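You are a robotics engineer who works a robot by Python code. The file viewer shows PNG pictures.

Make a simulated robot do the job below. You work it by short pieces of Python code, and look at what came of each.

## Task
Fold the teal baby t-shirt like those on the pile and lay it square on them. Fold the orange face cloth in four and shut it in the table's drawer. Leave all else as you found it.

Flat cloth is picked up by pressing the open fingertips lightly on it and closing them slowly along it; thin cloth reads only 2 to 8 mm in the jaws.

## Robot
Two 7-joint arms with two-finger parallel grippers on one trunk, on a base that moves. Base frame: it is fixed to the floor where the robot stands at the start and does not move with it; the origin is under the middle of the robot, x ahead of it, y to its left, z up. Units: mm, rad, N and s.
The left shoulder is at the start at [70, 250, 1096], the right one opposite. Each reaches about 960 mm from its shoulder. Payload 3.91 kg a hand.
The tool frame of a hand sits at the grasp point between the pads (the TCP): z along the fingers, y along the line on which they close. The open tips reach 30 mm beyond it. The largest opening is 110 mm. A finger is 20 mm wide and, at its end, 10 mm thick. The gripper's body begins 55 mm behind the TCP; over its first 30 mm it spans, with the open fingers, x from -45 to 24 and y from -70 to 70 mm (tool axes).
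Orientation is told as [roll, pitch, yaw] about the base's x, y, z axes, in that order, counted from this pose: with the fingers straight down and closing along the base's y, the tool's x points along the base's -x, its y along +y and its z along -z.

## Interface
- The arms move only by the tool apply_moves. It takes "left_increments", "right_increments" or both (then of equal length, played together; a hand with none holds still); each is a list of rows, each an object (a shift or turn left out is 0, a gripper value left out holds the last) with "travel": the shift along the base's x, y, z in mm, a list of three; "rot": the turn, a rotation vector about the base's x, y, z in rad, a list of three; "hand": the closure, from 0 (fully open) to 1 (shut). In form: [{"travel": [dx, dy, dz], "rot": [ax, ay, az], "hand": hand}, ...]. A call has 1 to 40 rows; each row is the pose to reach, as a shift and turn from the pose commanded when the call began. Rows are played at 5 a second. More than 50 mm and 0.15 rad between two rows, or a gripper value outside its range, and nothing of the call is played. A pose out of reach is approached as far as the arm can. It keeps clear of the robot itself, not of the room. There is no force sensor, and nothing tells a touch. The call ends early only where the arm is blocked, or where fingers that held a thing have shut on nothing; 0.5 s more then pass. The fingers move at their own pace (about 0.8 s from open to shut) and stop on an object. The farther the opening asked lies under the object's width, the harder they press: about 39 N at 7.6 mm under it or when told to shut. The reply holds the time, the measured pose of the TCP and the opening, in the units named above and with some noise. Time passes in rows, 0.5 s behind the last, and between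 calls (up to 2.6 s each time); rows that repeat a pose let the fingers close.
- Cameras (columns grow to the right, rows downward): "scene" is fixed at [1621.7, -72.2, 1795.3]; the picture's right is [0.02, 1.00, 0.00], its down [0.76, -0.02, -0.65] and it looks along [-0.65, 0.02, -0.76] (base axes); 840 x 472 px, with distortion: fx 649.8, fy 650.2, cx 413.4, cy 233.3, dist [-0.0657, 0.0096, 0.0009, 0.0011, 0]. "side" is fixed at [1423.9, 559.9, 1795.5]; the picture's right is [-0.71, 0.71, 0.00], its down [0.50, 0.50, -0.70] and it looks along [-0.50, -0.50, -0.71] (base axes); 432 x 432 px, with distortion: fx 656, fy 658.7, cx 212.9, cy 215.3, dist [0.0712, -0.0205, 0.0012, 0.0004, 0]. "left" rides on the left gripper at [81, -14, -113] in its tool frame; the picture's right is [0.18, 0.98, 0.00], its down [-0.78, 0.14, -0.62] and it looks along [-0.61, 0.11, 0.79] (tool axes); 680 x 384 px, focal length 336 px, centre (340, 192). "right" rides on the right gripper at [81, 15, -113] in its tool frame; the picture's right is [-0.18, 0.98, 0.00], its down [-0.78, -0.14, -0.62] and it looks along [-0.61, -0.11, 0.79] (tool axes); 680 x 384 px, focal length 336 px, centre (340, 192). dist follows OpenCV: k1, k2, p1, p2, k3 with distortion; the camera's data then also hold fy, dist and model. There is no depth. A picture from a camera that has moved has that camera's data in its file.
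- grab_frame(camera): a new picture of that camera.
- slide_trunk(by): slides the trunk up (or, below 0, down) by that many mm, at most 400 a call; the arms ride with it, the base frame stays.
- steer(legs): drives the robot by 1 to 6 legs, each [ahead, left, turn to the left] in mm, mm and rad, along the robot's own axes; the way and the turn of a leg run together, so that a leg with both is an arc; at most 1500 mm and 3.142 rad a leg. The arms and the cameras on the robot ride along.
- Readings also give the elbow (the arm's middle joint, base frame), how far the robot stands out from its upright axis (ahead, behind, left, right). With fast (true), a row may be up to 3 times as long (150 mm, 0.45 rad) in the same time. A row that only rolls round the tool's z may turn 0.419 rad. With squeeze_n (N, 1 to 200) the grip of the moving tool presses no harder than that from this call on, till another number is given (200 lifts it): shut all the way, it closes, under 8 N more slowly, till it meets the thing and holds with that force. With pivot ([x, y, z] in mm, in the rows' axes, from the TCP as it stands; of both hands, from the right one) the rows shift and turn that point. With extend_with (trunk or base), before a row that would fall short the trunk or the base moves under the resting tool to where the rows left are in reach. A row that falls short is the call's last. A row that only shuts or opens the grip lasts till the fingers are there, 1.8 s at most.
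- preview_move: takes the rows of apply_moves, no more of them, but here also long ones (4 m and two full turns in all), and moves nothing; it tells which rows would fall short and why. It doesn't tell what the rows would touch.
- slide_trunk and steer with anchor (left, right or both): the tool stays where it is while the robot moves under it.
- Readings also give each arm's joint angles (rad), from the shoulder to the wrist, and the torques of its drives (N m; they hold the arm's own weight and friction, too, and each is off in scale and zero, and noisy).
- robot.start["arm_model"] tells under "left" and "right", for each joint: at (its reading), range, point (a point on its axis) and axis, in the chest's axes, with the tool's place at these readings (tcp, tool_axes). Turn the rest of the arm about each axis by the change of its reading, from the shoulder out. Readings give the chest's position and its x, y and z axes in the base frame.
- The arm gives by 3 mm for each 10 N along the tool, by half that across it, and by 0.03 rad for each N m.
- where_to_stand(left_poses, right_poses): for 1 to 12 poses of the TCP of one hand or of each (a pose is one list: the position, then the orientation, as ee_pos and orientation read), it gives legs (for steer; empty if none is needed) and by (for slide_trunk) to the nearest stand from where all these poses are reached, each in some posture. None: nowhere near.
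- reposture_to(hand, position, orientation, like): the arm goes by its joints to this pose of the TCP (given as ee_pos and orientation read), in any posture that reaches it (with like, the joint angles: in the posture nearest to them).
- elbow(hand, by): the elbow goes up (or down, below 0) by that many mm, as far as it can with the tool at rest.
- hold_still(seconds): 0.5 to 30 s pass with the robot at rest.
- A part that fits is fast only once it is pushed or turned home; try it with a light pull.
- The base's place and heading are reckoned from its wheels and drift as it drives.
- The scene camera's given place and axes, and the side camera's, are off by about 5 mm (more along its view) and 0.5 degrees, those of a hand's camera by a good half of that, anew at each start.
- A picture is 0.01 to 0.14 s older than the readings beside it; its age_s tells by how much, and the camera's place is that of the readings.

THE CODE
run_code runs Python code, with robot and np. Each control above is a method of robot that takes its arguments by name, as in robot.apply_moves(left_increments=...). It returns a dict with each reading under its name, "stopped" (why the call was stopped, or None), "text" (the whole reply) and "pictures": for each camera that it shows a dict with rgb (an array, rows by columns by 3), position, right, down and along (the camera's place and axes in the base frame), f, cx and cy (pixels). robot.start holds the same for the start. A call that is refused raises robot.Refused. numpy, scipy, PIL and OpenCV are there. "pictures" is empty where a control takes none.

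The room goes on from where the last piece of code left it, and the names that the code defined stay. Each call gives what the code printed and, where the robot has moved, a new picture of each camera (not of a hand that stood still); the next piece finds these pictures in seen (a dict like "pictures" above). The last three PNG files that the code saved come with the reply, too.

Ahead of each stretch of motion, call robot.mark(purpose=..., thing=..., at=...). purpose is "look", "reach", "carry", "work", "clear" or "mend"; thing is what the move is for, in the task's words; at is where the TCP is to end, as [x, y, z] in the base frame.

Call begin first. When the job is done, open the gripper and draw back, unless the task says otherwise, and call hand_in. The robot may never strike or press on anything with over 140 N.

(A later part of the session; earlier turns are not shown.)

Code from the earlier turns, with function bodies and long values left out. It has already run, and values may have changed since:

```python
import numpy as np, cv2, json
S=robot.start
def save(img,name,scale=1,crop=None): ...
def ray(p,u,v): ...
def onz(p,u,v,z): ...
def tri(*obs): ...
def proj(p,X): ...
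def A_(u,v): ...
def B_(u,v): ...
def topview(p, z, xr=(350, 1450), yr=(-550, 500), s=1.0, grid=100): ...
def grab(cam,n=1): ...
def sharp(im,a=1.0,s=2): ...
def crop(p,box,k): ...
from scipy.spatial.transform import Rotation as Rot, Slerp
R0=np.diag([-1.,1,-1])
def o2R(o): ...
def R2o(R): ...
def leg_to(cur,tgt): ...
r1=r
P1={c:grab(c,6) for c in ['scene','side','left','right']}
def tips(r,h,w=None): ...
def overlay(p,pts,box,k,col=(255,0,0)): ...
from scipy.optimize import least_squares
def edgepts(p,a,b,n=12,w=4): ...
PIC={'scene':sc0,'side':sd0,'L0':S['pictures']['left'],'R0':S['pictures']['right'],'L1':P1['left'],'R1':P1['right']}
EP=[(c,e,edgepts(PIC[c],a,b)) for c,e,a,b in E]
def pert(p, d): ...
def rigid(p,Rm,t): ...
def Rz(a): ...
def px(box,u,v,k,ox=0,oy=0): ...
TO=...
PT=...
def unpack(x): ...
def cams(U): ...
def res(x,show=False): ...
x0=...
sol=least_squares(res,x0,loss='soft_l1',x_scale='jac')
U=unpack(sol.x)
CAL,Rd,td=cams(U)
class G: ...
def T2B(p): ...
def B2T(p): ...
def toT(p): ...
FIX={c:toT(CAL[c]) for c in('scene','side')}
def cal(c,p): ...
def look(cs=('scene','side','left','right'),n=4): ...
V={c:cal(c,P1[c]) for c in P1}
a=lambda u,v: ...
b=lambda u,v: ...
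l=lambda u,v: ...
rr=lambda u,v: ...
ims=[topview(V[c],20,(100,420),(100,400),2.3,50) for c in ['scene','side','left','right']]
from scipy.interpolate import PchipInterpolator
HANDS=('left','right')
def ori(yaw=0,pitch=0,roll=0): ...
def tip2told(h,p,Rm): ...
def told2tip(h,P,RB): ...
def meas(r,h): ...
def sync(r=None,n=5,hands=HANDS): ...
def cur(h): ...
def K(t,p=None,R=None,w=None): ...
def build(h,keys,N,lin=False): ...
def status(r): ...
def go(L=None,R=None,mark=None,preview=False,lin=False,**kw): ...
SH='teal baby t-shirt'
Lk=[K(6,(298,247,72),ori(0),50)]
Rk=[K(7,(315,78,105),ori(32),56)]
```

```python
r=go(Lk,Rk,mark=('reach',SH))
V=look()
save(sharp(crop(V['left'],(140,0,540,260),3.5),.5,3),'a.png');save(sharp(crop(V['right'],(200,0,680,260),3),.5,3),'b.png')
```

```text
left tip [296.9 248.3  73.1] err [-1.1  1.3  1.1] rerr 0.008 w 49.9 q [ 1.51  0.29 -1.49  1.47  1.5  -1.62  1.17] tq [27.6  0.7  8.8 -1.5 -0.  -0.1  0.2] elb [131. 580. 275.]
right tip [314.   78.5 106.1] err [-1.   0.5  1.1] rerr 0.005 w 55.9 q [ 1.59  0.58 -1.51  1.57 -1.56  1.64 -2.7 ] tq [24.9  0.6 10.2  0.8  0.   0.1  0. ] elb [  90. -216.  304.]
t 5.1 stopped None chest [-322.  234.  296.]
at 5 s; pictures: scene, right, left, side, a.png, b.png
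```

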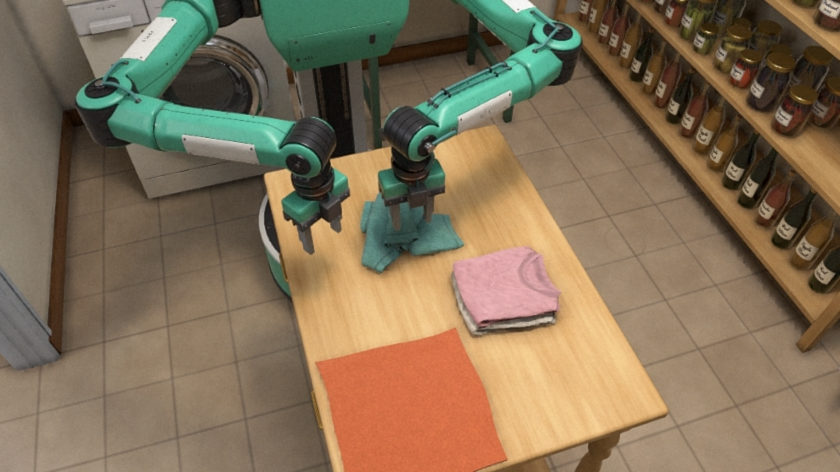

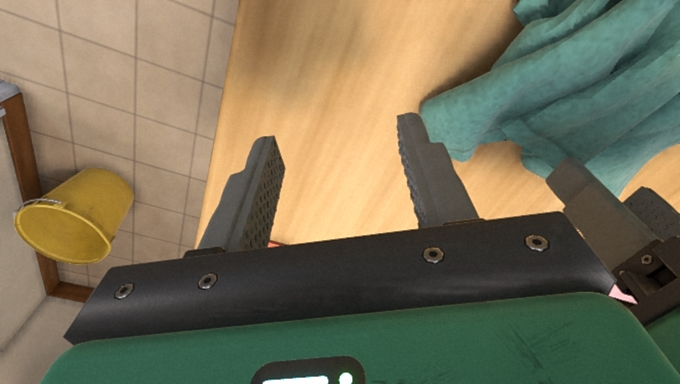

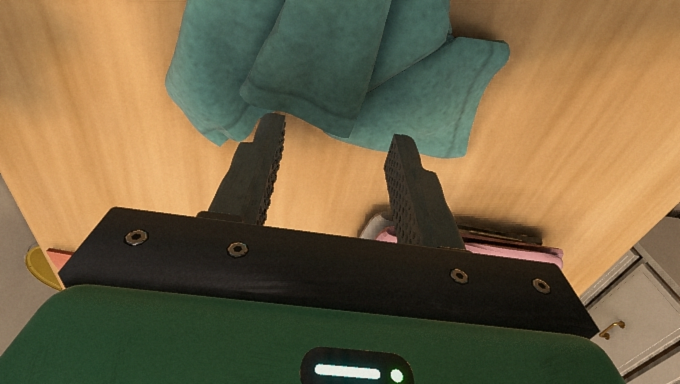

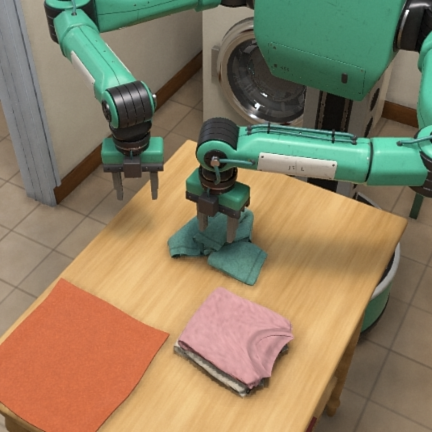

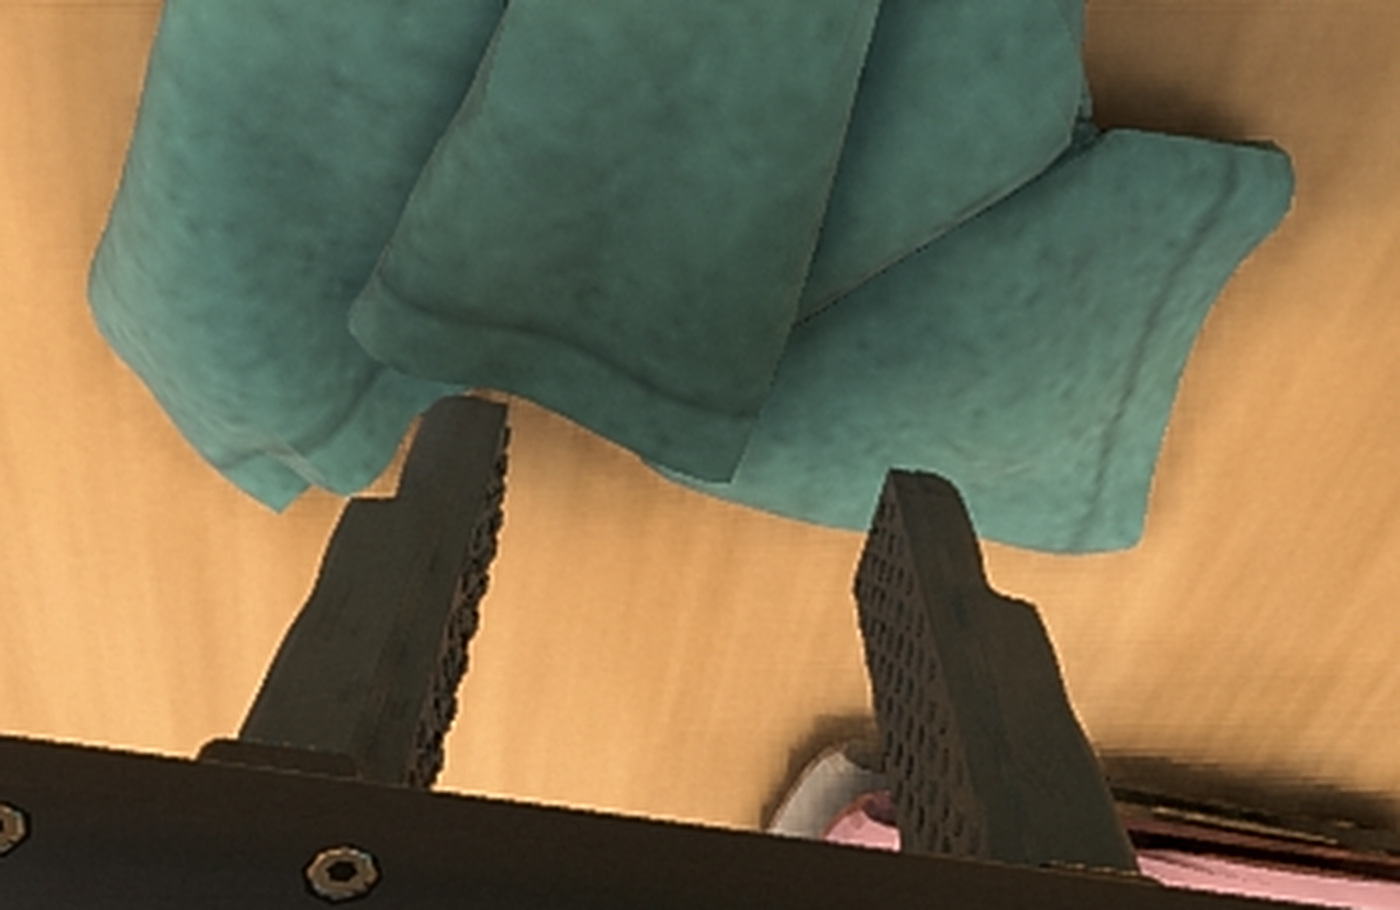

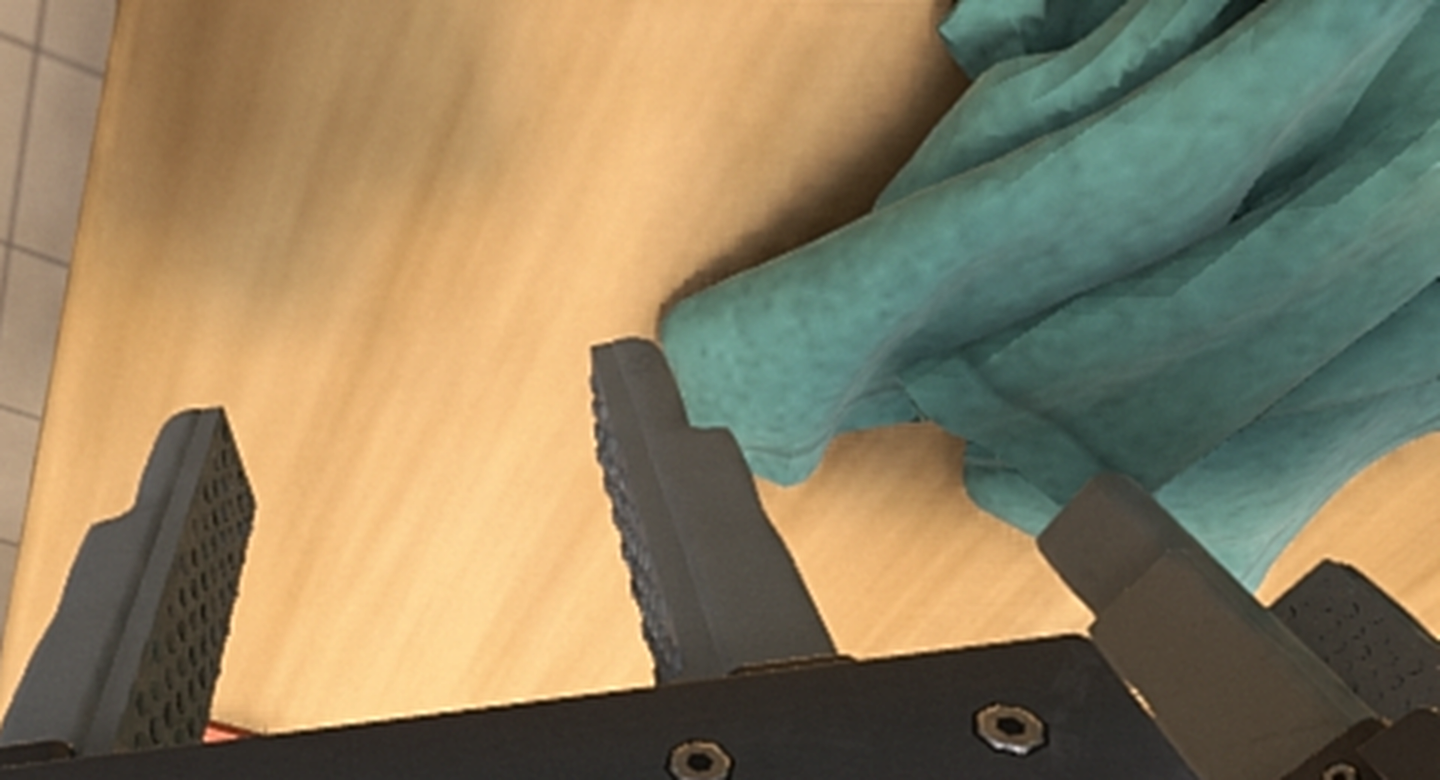

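```python
V1={c:cal(c,P1[c]) for c in P1};V2=V
def teal(im):
    im=im.astype(int);return (im[...,1]>im[...,0]+12)&(im[...,2]>im[...,0]+4)&(im[...,1]>50)
def sweep(pa,pb,xr,yr,zs,s=2,win=21,hp=5):
    best=None;scs=[]
    for z in zs:
        ims=[]
        for p in(pa,pb):
            g=topview(p,z,xr,yr,s,0)[...,1].astype(np.float32);g=np.log(g+5);g=cv2.GaussianBlur(g,(0,0),1.2)-cv2.GaussianBlur(g,(0,0),hp);ims.append(g)
        f=lambda x:cv2.GaussianBlur(x,(0,0),win/3)
        scs.append(f(ims[0]*ims[1])/np.sqrt(f(ims[0]**2)*f(ims[1]**2)+1e-12))
    scs=np.array(scs);return np.array(zs)[scs.argmax(0)],scs.max(0)
xr,yr=(230,350),(150,350)
Z,C=sweep(V1['left'],V2['left'],xr,yr,np.arange(0,60,1.))
print('    ',list(range(330,150,-10)))
for u in range(330,240,-10):
    print(u,[int(Z[(xr[1]-u)*2,(yr[1]-v)*2]) if C[(xr[1]-u)*2,(yr[1]-v)*2]>.6 else -1 for v in range(330,150,-10)])
l2=lambda u,v:(V2['left'],*px((140,0),u,v,3.5))
a=lambda u,v:(V1['scene'],*px((345,175),u,v,9));b=lambda u,v:(V1['side'],*px((155,185),u,v,9))
print(tri(a(661,572),b(568,594),l2(733,481)),tri(a(328,876),b(150,640),l2(279,512)),tri(a(1070,618),b(882,900),l2(1140,546)))
```

```text
[330, 320, 310, 300, 290, 280, 270, 260, 250, 240, 230, 220, 210, 200, 190, 180, 170, 160]
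330 [-1, -1, -1, -1, -1, -1, -1, -1, -1, -1, -1, -1, -1, -1, -1, 18, 20, -1]
320 [16, -1, -1, -1, -1, -1, -1, -1, -1, -1, -1, -1, -1, 10, 22, 24, 25, -1]
310 [16, 18, -1, -1, -1, -1, -1, -1, -1, -1, -1, -1, -1, -1, 50, 28, 29, -1]
300 [16, -1, 24, -1, -1, -1, -1, -1, -1, -1, -1, -1, -1, -1, 30, 30, 32, -1]
290 [16, -1, 25, 29, -1, -1, -1, -1, -1, -1, -1, -1, 39, -1, -1, 32, 35, -1]
280 [17, 18, -1, 31, 32, -1, 10, -1, -1, -1, -1, 42, -1, 37, -1, 35, -1, -1]
270 [19, 20, 27, 32, -1, -1, -1, -1, 37, -1, 46, 49, -1, 37, 35, 39, -1, -1]
260 [23, 23, 27, 36, 41, -1, -1, -1, -1, 50, 51, -1, -1, -1, -1, -1, -1, -1]
250 [9, 16, 22, 25, 42, -1, -1, -1, -1, -1, -1, -1, -1, -1, -1, -1, -1, -1]
(array([311. , 257.7,  39.6]), [0.8, 0.8, 0.3]) (array([348.1, 173.1,  13. ]), [1.2, 1.0, 1.4]) (array([327.8, 346.2,   9.5]), [0.6, 1.4, 1.3])
at 5 s; pictures: none, as the robot has not moved
```

```python
r=go([K(3,(299,243,28),w=50),K(7,(299,243,28),w=12),K(8,(299,243,28),w=0),K(9,(299,243,28))],mark=('reach',SH))
r=go([K(3,(296,262,75))],mark=('work',SH))
V=look()
def zoom(c,p,half=70,k=6,VV=None):
    VV=VV or V;uv=proj(VV[c],np.array(p,float));H,W=VV[c]['rgb'].shape[:2]
    x0=int(np.clip(uv[0]-half,0,W-2*half));y0=int(np.clip(uv[1]-half,0,H-2*half))
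    G.box=getattr(G,'box',{});G.box[c]=(x0,y0,k)
    return sharp(crop(VV[c],(x0,y0,x0+2*half,y0+2*half),k),.6,k*.8)
def zz(p,half=70,k=5,name='a.png'):
    save(np.hstack([zoom('scene',p,half,k),zoom('side',p,half,k)]),name);G.zw=2*half*k
def Zs(u,v): b=G.box['scene'];return (V['scene'],*px(b,u,v,b[2]))
def Zd(u,v): b=G.box['side'];return (V['side'],*px(b,u,v,b[2],G.zw))
zz((280,240,40))
```

```text
left tip [298.  244.   29.1] err [-1.   1.   1.1] rerr 0.003 w 4.6 q [ 1.46  0.27 -1.53  1.44  1.46 -1.57  1.17] tq [27.6  0.4  9.1 -0.   0.  -0.   0.1] elb [130. 574. 255.]
right tip [314.   78.5 106.2] err [-1.   0.5  1.2] rerr 0.005 w 55.9 q [ 1.59  0.58 -1.51  1.57 -1.57  1.64 -2.7 ] tq [24.6  0.3 10.2  0.6  0.   0.  -0. ] elb [  90. -216.  305.]
t 8.6 stopped None chest [-321.  234.  298.]
left tip [295.5 263.   76.2] err [-0.5  1.   1.2] rerr 0.003 w 4.6 q [ 1.51  0.32 -1.48  1.49  1.5  -1.63  1.17] tq [27.8 -0.   8.4 -1.4 -0.  -0.   0.1] elb [127. 592. 276.]
right tip [314.   78.4 106.1] err [-1.   0.4  1.1] rerr 0.005 w 55.9 q [ 1.59  0.58 -1.51  1.57 -1.57  1.64 -2.7 ] tq [24.3 -0.5 10.   0.3  0.   0.  -0. ] elb [  90. -216.  305.]
t 9.7 stopped None chest [-321.  234.  298.]
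at 10 s; pictures: scene, left, side, a.png
```

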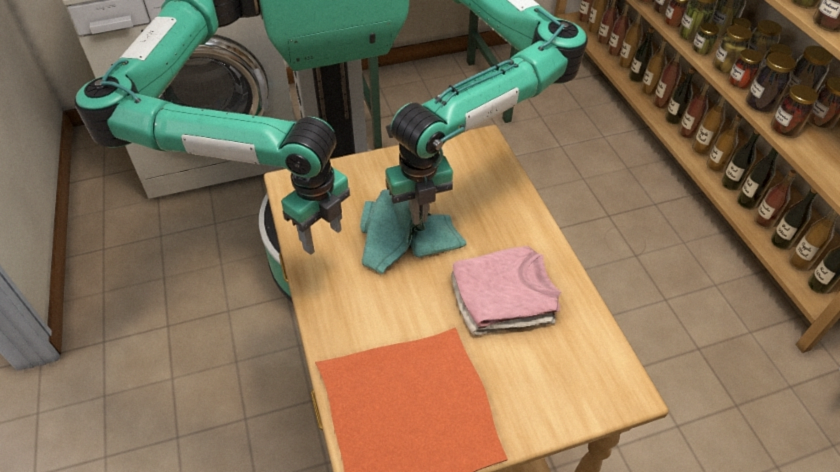

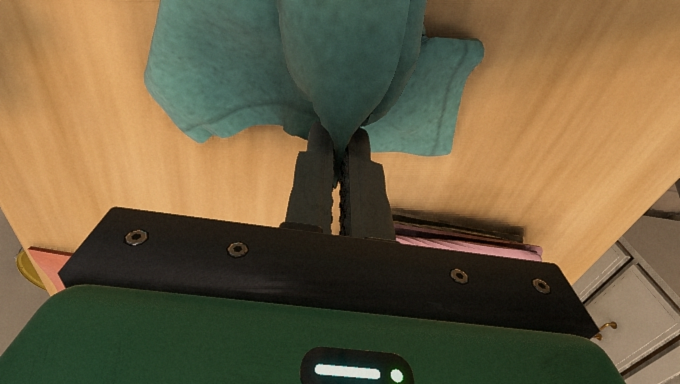

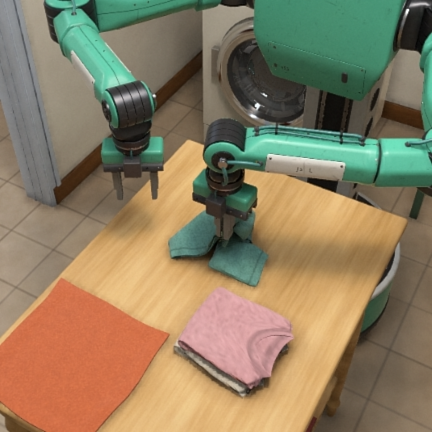

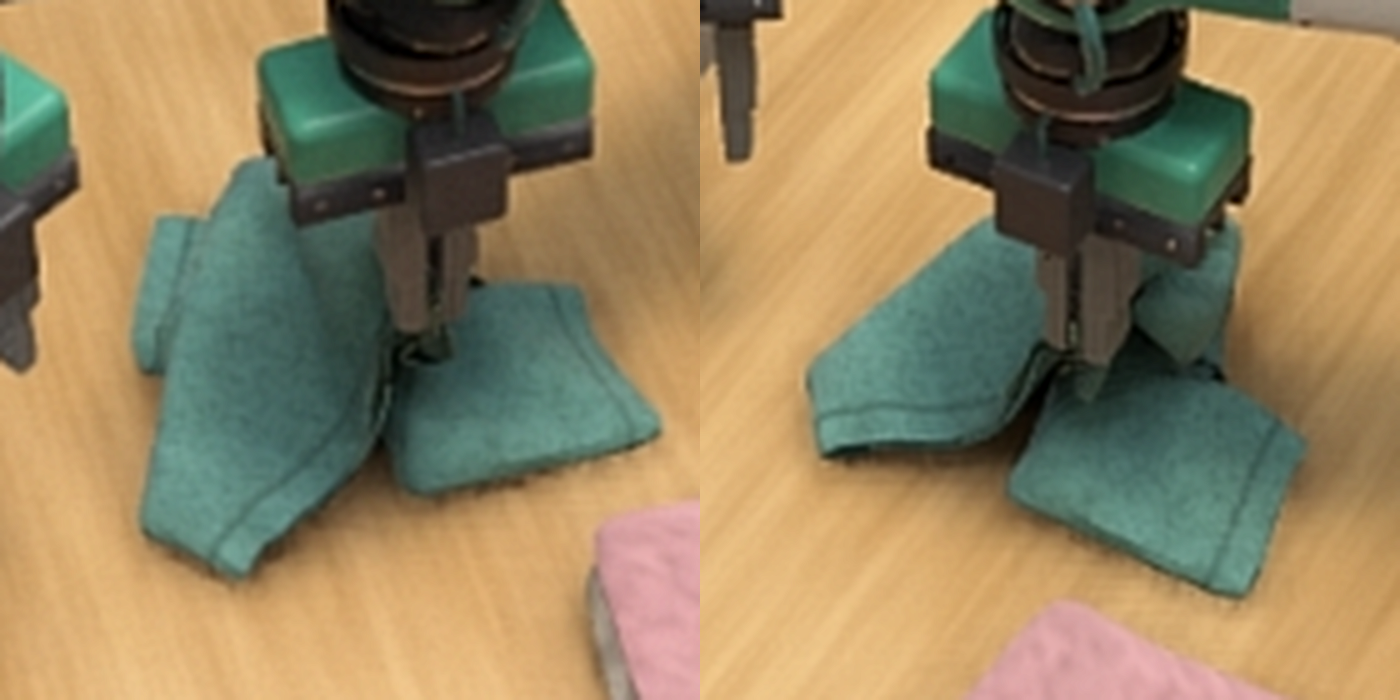

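```python
print(tri(Zs(243,577),Zd(822,456),(V['left'],196,142)))
print(tri(Zs(143,532),Zd(808,380)),tri(Zs(212,558),Zd(818,411)))
ims=[topview(V[c],15,(220,420),(100,340),3,50) for c in ['scene','side','left','right']]
save(np.vstack([np.hstack(ims[:2]),np.hstack(ims[2:])]),'a.png')
Lk=[K(5,(285,272,85),ori(0,0,-40))];Rk=[K(2,(325,105,85)),K(6,(337,172,35),ori(32),56)]
go(Lk,Rk,preview=True)
```

```text
(array([349.6, 173.4,  10.1]), [0.7, 0.2, 0.8])
(array([313.8, 143.9,   4.9]), [0.2, 0.2]) (array([339.5, 164.2,  17.6]), [3.0, 3.0])
{'left': array([7.775, 0.14 ]), 'right': array([27.859,  0.   ])}
every row is in reach
at 10 s; pictures: scene, side, a.png
```

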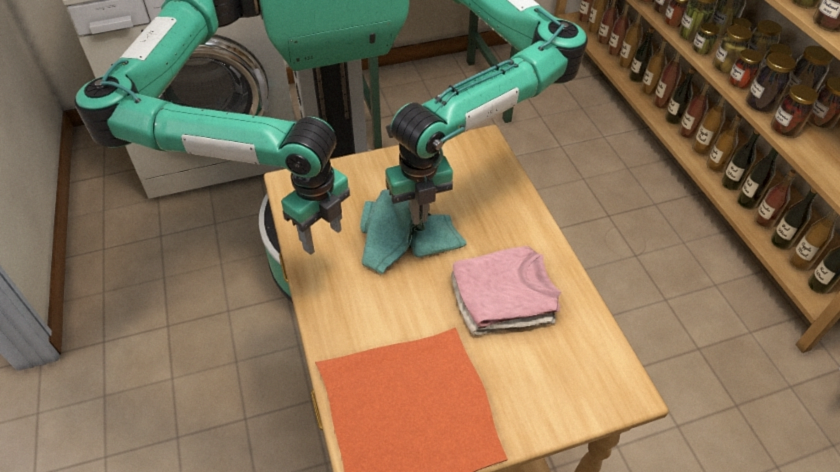

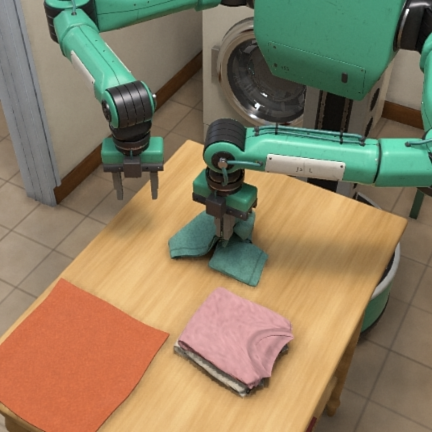

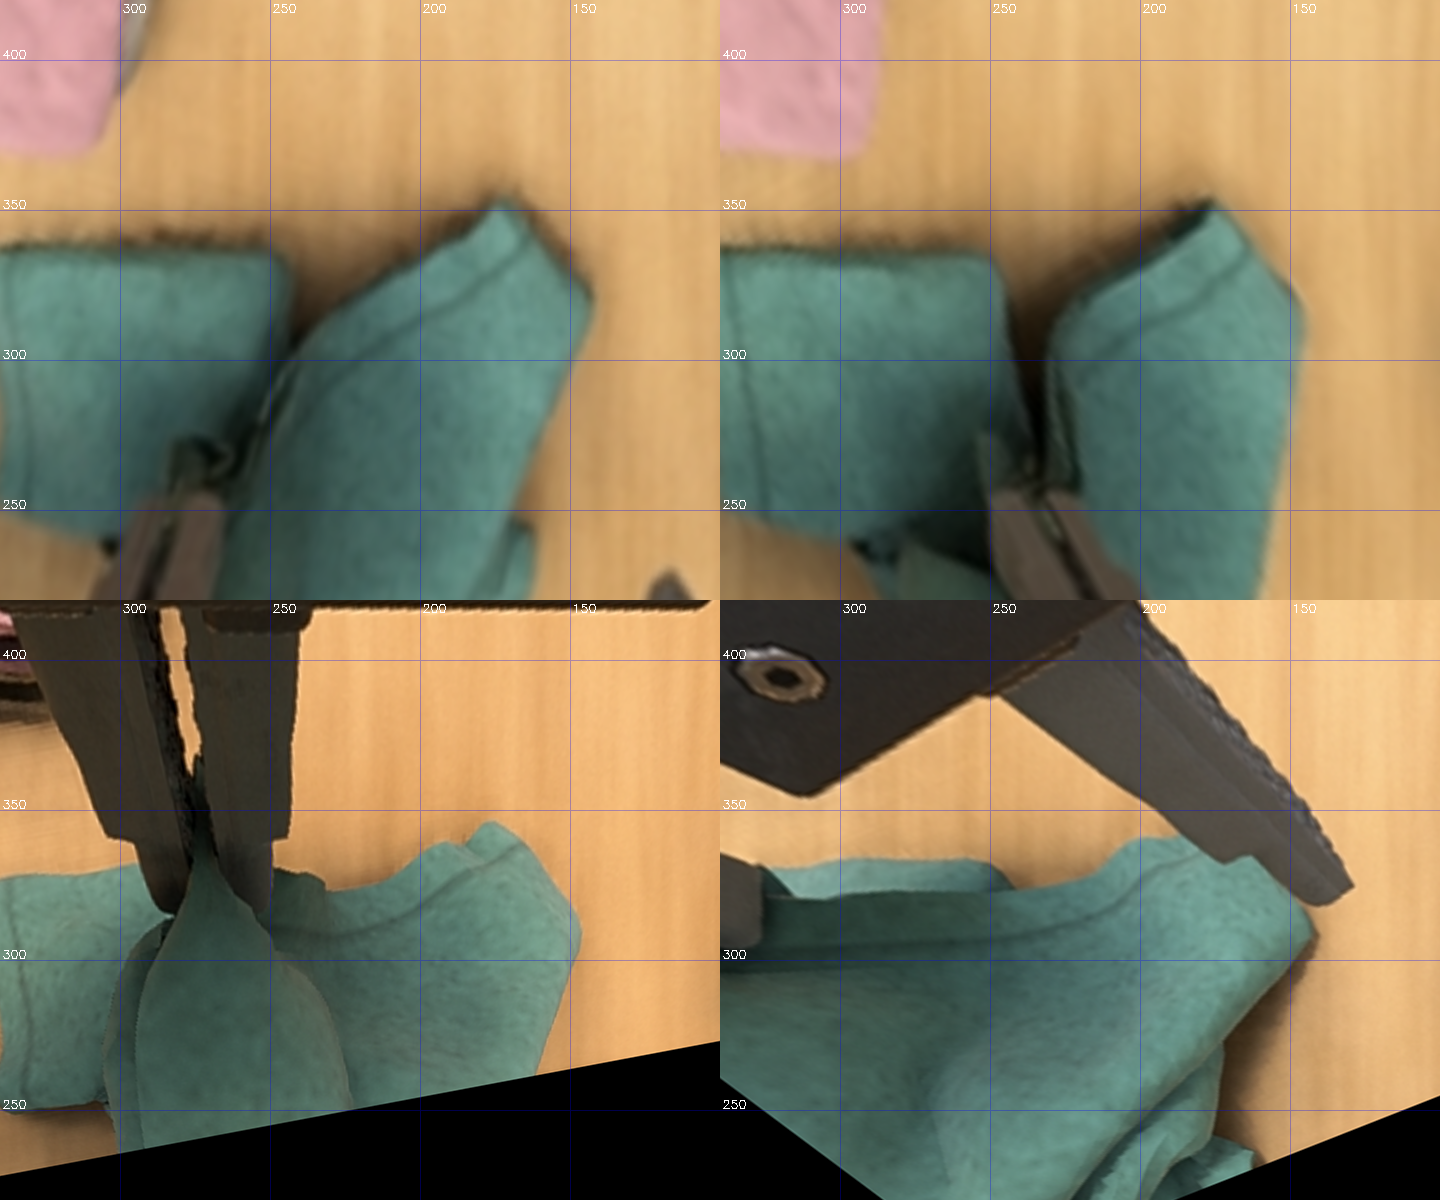

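```python
def resync(h,r=None):
    r=r or G.r;G.cmd[h]=(np.array(r[h+'_ee_pos'],float),G.cmd[h][1])
resync('left');resync('right')
Lk=[K(5,(285,272,85),ori(0,0,-40))];Rk=[K(2,(320,100,90)),K(6,(332,171,35),ori(35),50),K(9,(332,171,0))]
r=go(Lk,Rk,mark=('reach',SH,'right'))
V=look();zz((320,190,20),50,7)
```

```text
left tip [283.5 271.6  84.3] err [-1.5 -0.4 -0.7] rerr 0.003 w 4.6 q [ 1.23  0.62 -1.21  1.68  1.7  -1.17  0.94] tq [24.5  1.8  9.5  1.5  0.3  0.6  0.3] elb [ 62. 703. 193.]
right tip [331.3 173.    8.7] err [-0.7  2.   8.7] rerr 0.014 w 49.9 q [ 1.46  0.36 -1.57  1.39 -1.66  1.51 -2.72] tq [17.3 -0.   3.6  1.1 -0.6 -0.5  0.1] elb [ 125. -134.  255.]
t 12.8 stopped None chest [-323.  235.  298.]
at 13 s; pictures: scene, right, left, side, a.png
```

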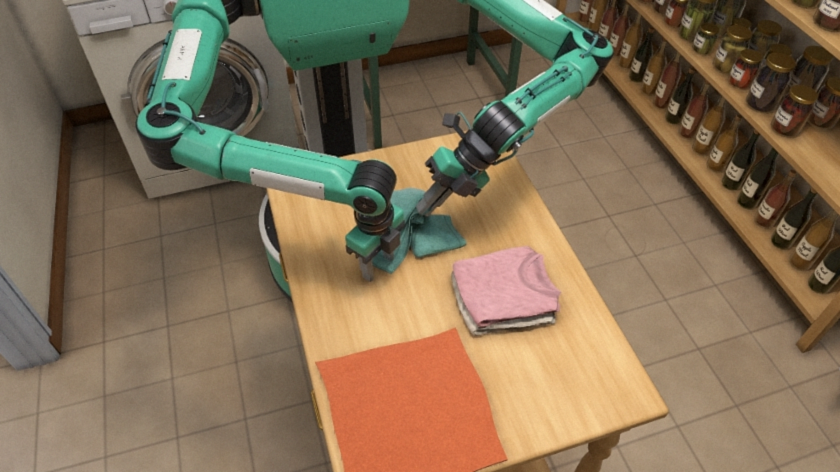

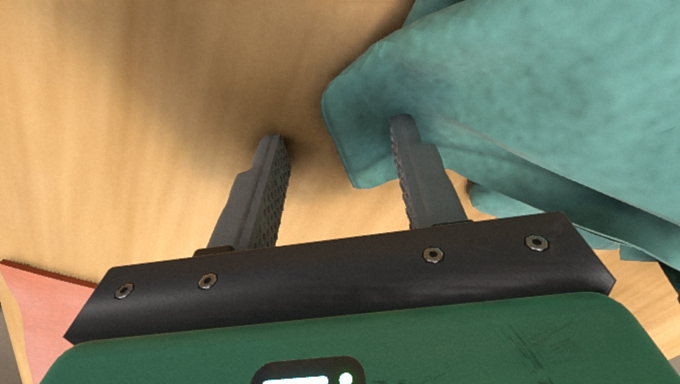

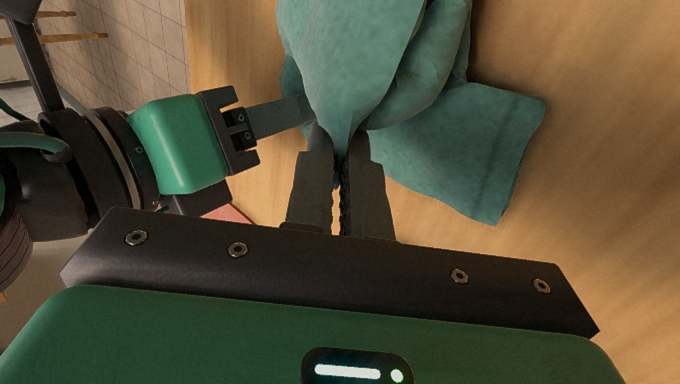

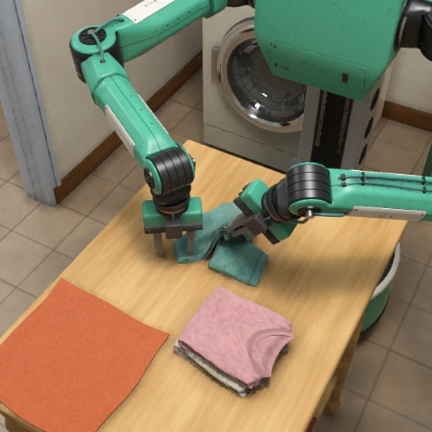

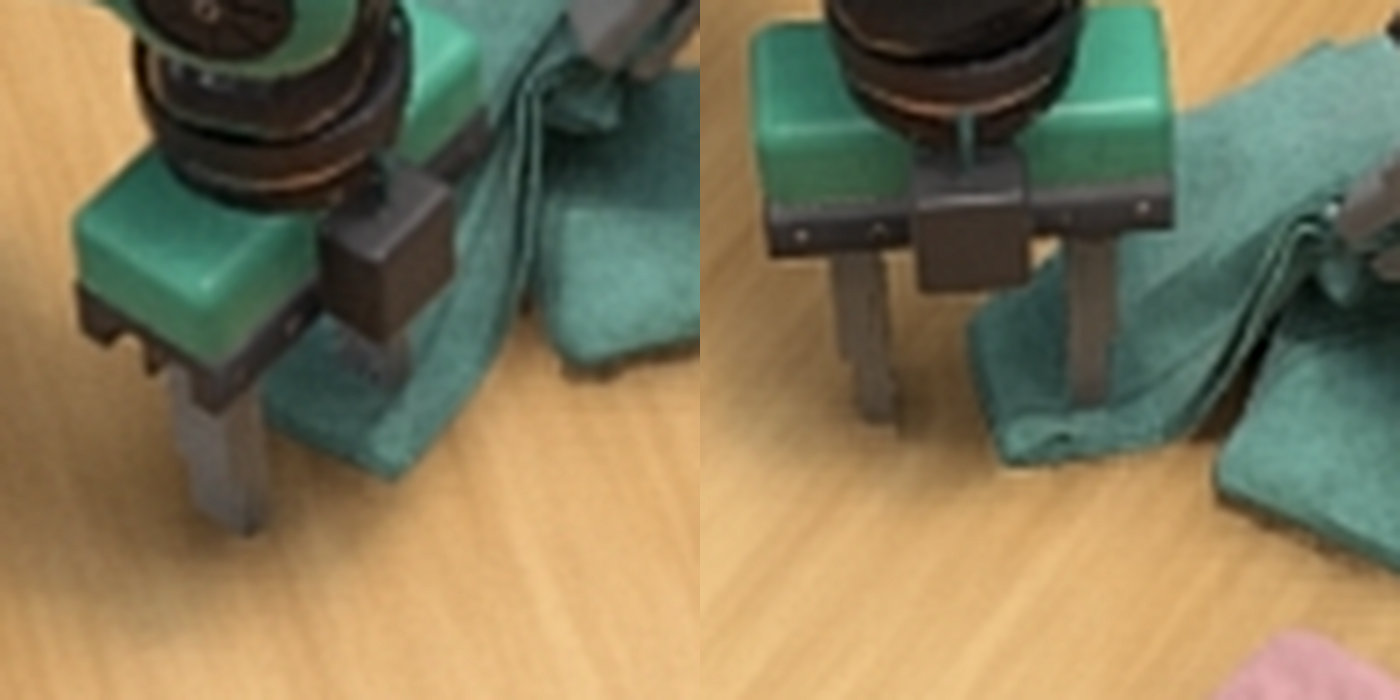

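```python
V3=V
def table_h(pa,pb,xr,yr,zs=np.arange(-8,14,.5),s=2):
    out=[]
    for z in zs:
        ims=[]
        for p in(pa,pb):
            g=np.log(topview(p,z,xr,yr,s,0)[...,1].astype(np.float32)+5);ims.append(cv2.GaussianBlur(g,(0,0),1.5)-cv2.GaussianBlur(g,(0,0),6))
        out.append(np.corrcoef(ims[0].ravel(),ims[1].ravel())[0,1])
    i=int(np.argmax(out));return zs[i],round(out[i],2)
ims=[topview(p,3,(220,420),(0,200),3,50) for p in [V2['right'],V3['right'],V1['right'],V1['scene']]]
save(np.vstack([np.hstack(ims[:2]),np.hstack(ims[2:])]),'a.png')
print(table_h(V2['right'],V3['right'],(320,370),(70,125)))
print(table_h(V1['right'],V3['right'],(330,370),(50,110)))
print(tri((V3['right'],1,260),(V1['scene'],*A_(227,756)[1:]),(V1['side'],*B_(184,505)[1:])))
save(sharp(crop(V['right'],(220,60,480,230),5),.5,4),'b.png')
```

```text
(np.float64(4.0), np.float64(0.78))
(np.float64(-1.0), np.float64(0.04))
(array([496. ,  14.2,   6.9]), [0.5, 0.5, 0.1])
at 13 s; pictures: a.png, b.png
```

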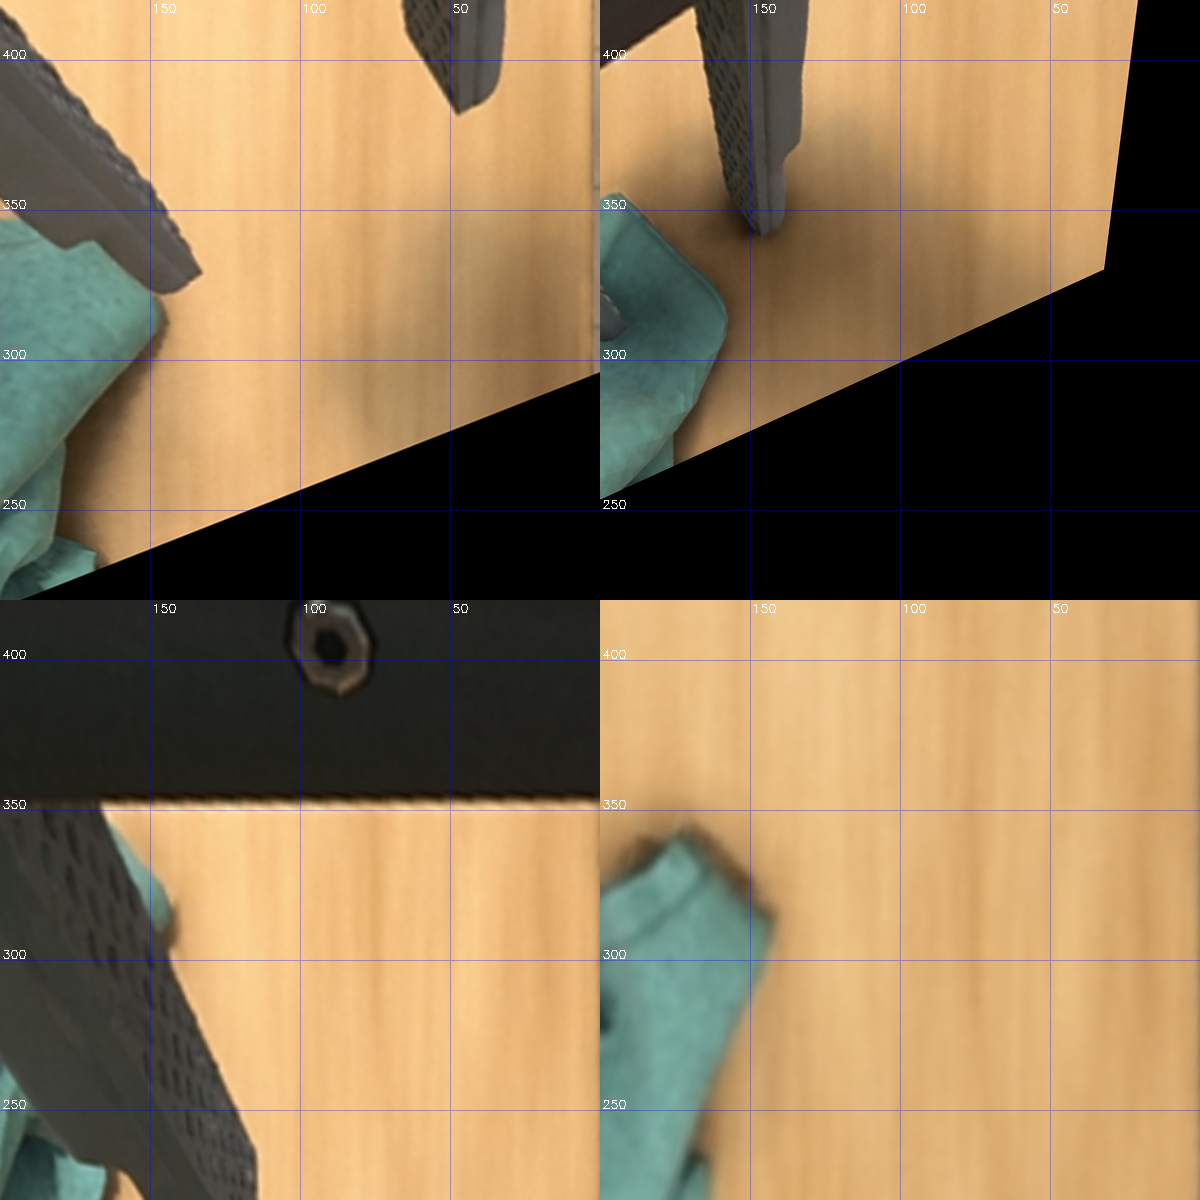

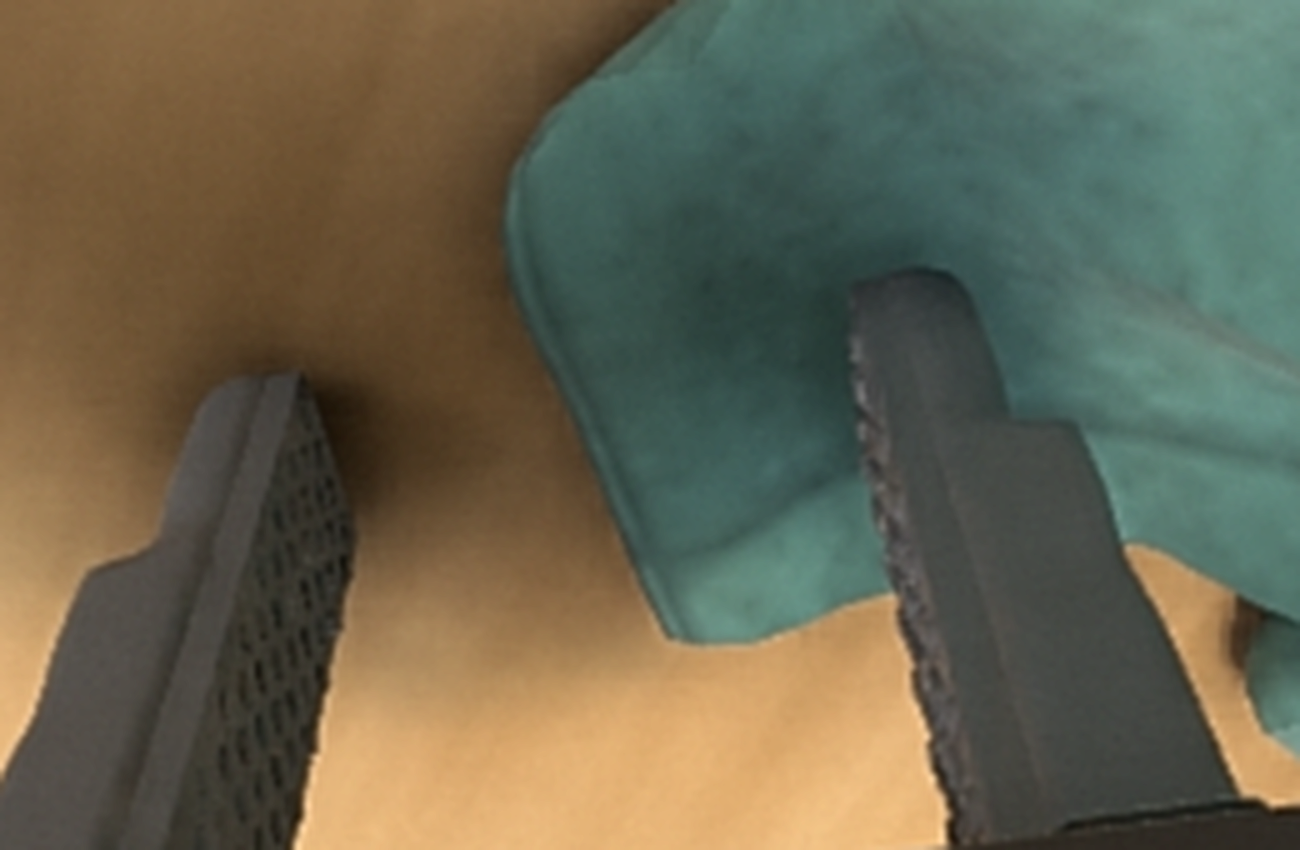

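```python
r=go(None,[K(1,(332,171,4.5),w=46),K(5,(332,171,4.5),w=12),K(6,w=0),K(7,(332,171,4.5))],mark=('reach',SH))
r=go(None,[K(3,(325,160,50))],mark=('work',SH))
V=look();zz((300,200,50),60,6)
```

```text
left tip [284.6 271.9  84.3] err [-0.4 -0.1 -0.7] rerr 0.002 w 4.6 q [ 1.23  0.62 -1.21  1.68  1.7  -1.17  0.94] tq [24.9  2.2  9.3  0.9  0.3  0.4  0.2] elb [ 62. 703. 193.]
right tip [331.8 174.    9.1] err [-0.2  3.   4.6] rerr 0.008 w 3.0 q [ 1.46  0.35 -1.57  1.4  -1.67  1.5  -2.7 ] tq [21.7  1.9  6.5  0.3 -0.5  0.3 -0. ] elb [ 124. -134.  256.]
t 19.2 stopped None chest [-322.  235.  298.]
left tip [285.  272.3  84.6] err [-0.   0.3 -0.4] rerr 0.001 w 4.6 q [ 1.23  0.62 -1.21  1.68  1.7  -1.17  0.94] tq [24.2  1.3  9.2  1.4  0.3  0.5  0.1] elb [ 62. 703. 193.]
right tip [324.6 161.3  50.2] err [-0.4  1.3  0.2] rerr 0.006 w 2.8 q [ 1.51  0.4  -1.54  1.46 -1.63  1.56 -2.68] tq [26.1  0.5  9.9  1.1  0.1  0.1 -0. ] elb [ 121. -149.  277.]
t 20.3 stopped None chest [-321.  235.  298.]
at 20 s; pictures: scene, right, side, a.png
```

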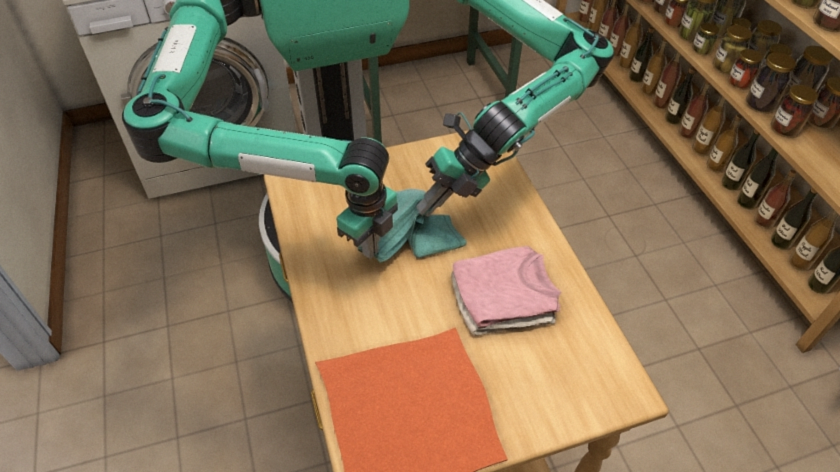

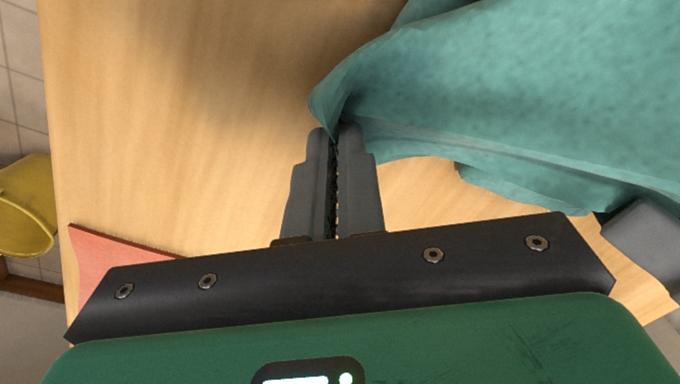

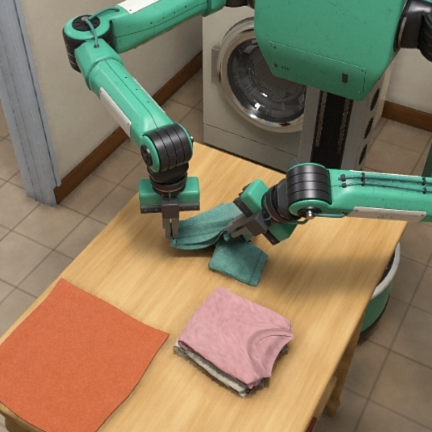

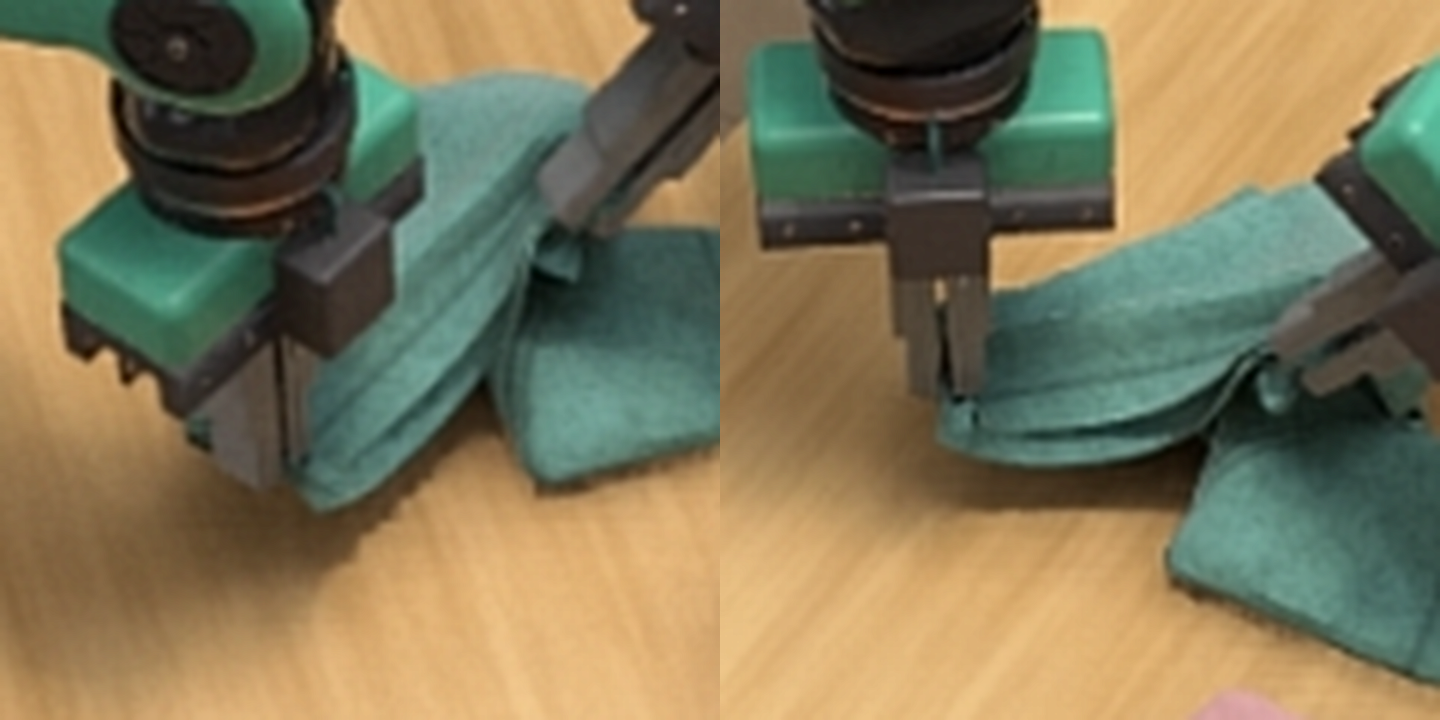

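```python
Lk=[K(4,(262,278,160)),K(12,(225,281,370),ori(0,-45,-25))];Rk=[K(4,(285,152,140)),K(12,(225,149,370),ori(0,-45,25))]
q=go(Lk,Rk,preview=True)
if 'every row' in q['text']:
    r=go(Lk,Rk,mark=('work',SH))
    V=look();zz((225,215,210),105,3.5)
```

```text
{'left': array([35.207,  0.069]), 'right': array([38.866,  0.097])}
every row is in reach
left tip [223.6 280.2 368.9] err [-1.4 -0.8 -1.1] rerr 0.004 w 4.6 q [ 1.81  0.59 -1.18  2.13  1.21 -1.54  1.71] tq [19.6 -0.9  8.6 -4.8 -0.4  0.3  0.2] elb [ 74. 692. 386.]
right tip [224.7 149.8 370.8] err [-0.3  0.8  0.8] rerr 0.003 w 2.8 q [ 1.84  0.71 -1.2   2.16 -1.87  1.49 -1.49] tq [18.  -1.1  8.4 -3.2 -0.7 -0.4 -0. ] elb [  47. -260.  389.]
t 23.9 stopped None chest [-323.  235.  298.]
at 24 s; pictures: scene, right, left, side, a.png
```

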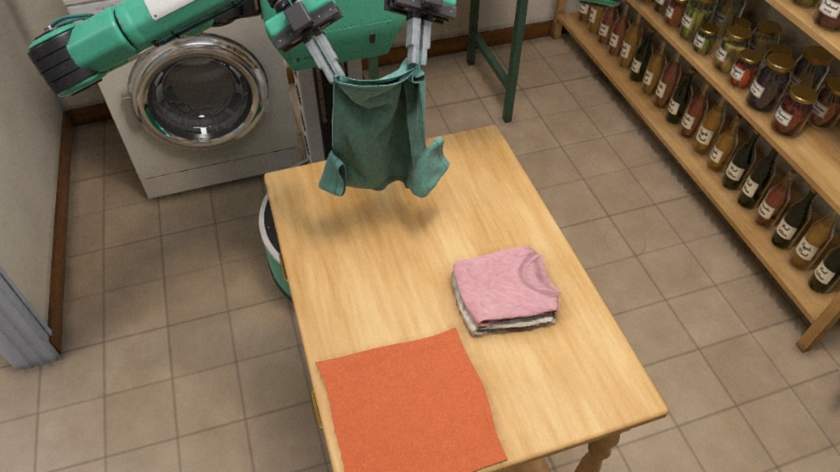

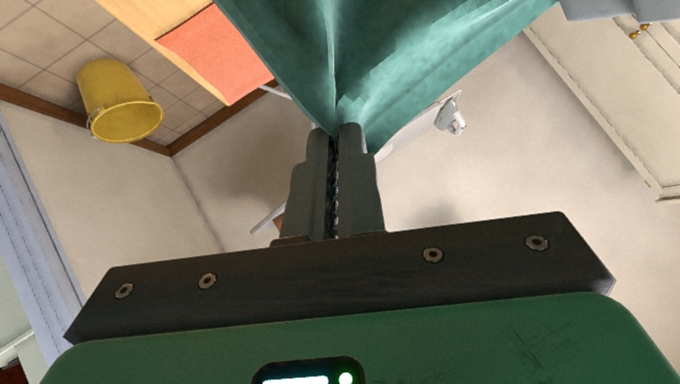

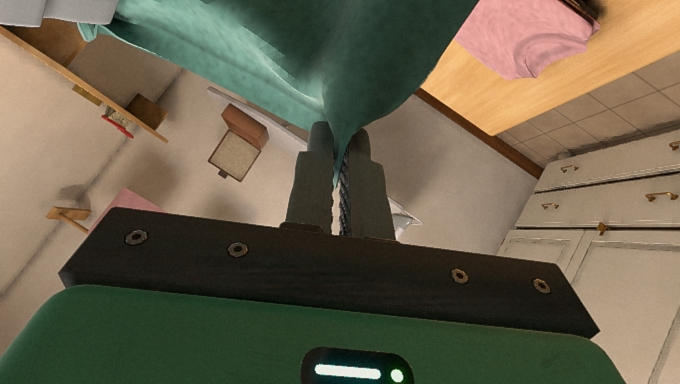

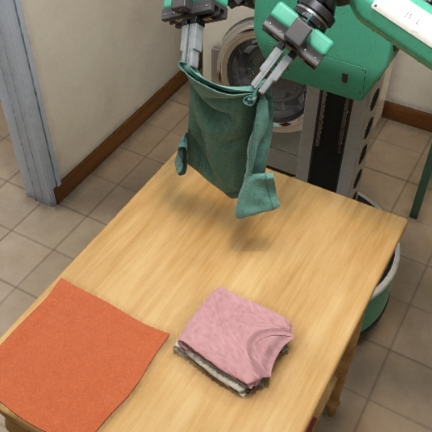

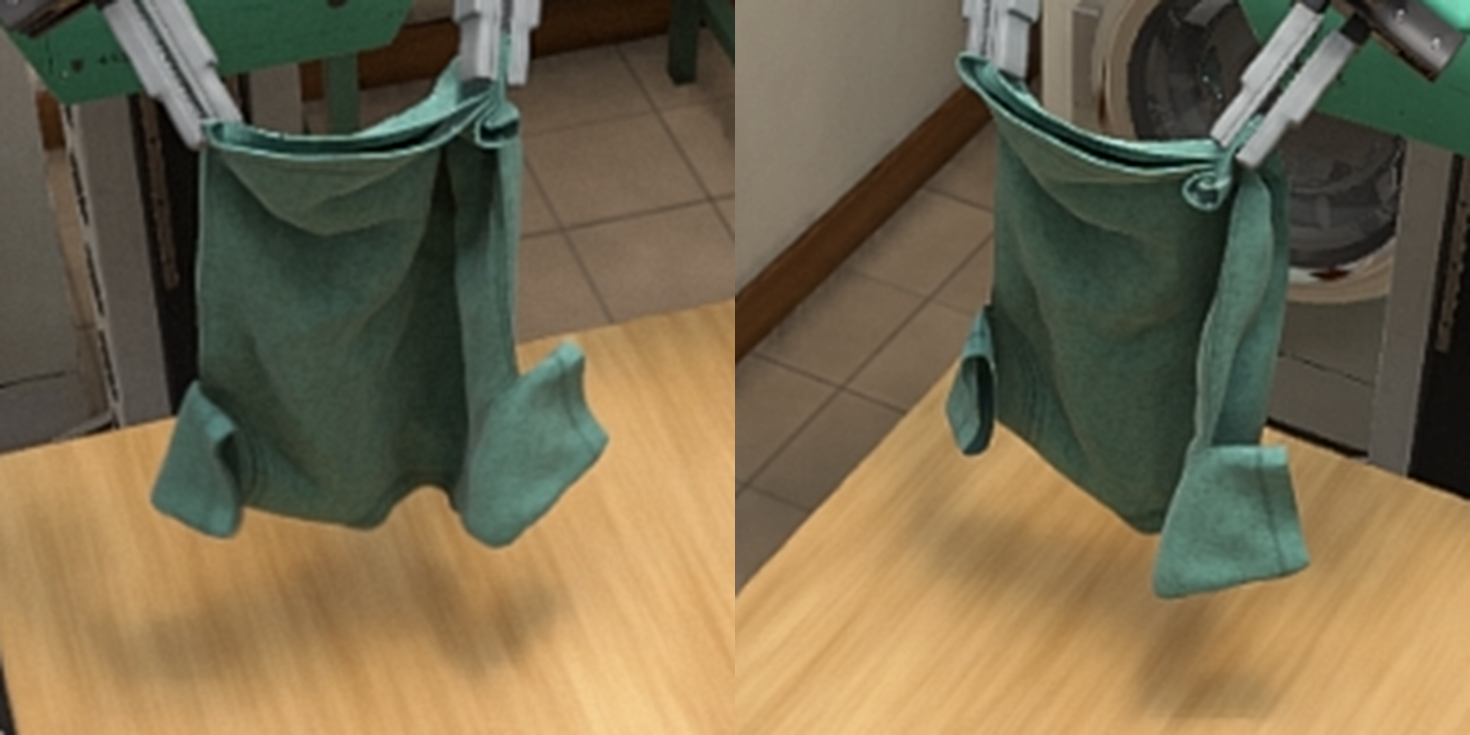

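```python
for n,(p,q) in dict(rc=((205,123),(958,60)),mid=((330,138),(1095,142)),lc=((500,140),(1205,195)),slv_top=((607,437),(1307,567)),slv_ua=((572,345),(1285,448)),sh=((497,545),(1160,597)),neck=((375,527),(1150,532)),rsl=((228,537),(978,455)),rsl2=((195,381),(985,308))).items():
    print(n,tri(Zs(*p),Zd(*q)))
V=look(n=10)
def gam(im,g=0.6): return (255*(im/255.)**g).astype(np.uint8)
save(gam(sharp(crop(V['scene'],(310,50,460,205),7),1,6),.75),'a.png');save(gam(sharp(crop(V['side'],(160,55,300,225),6),1,5),.75),'b.png')
```

```text
rc (array([243.3, 142.6, 389.8]), [2.5, 2.5])
mid (array([217.4, 204.5, 349.1]), [2.8, 2.8])
lc (array([244.6, 278.3, 355.4]), [1.3, 1.3])
slv_top (array([233.2, 344.3, 133.8]), [0.5, 0.5])
slv_ua (array([228.5, 323.4, 203.7]), [1.1, 1.1])
sh (array([263.1, 271.9, 101.2]), [0.6, 0.6])
neck (array([184.3, 222.8,  57.6]), [2.7, 2.7])
rsl (array([225.8, 132.3, 114.6]), [0.5, 0.5])
rsl2 (array([205.4, 128.6, 207.9]), [2.3, 2.3])
at 25 s; pictures: a.png, b.png
```

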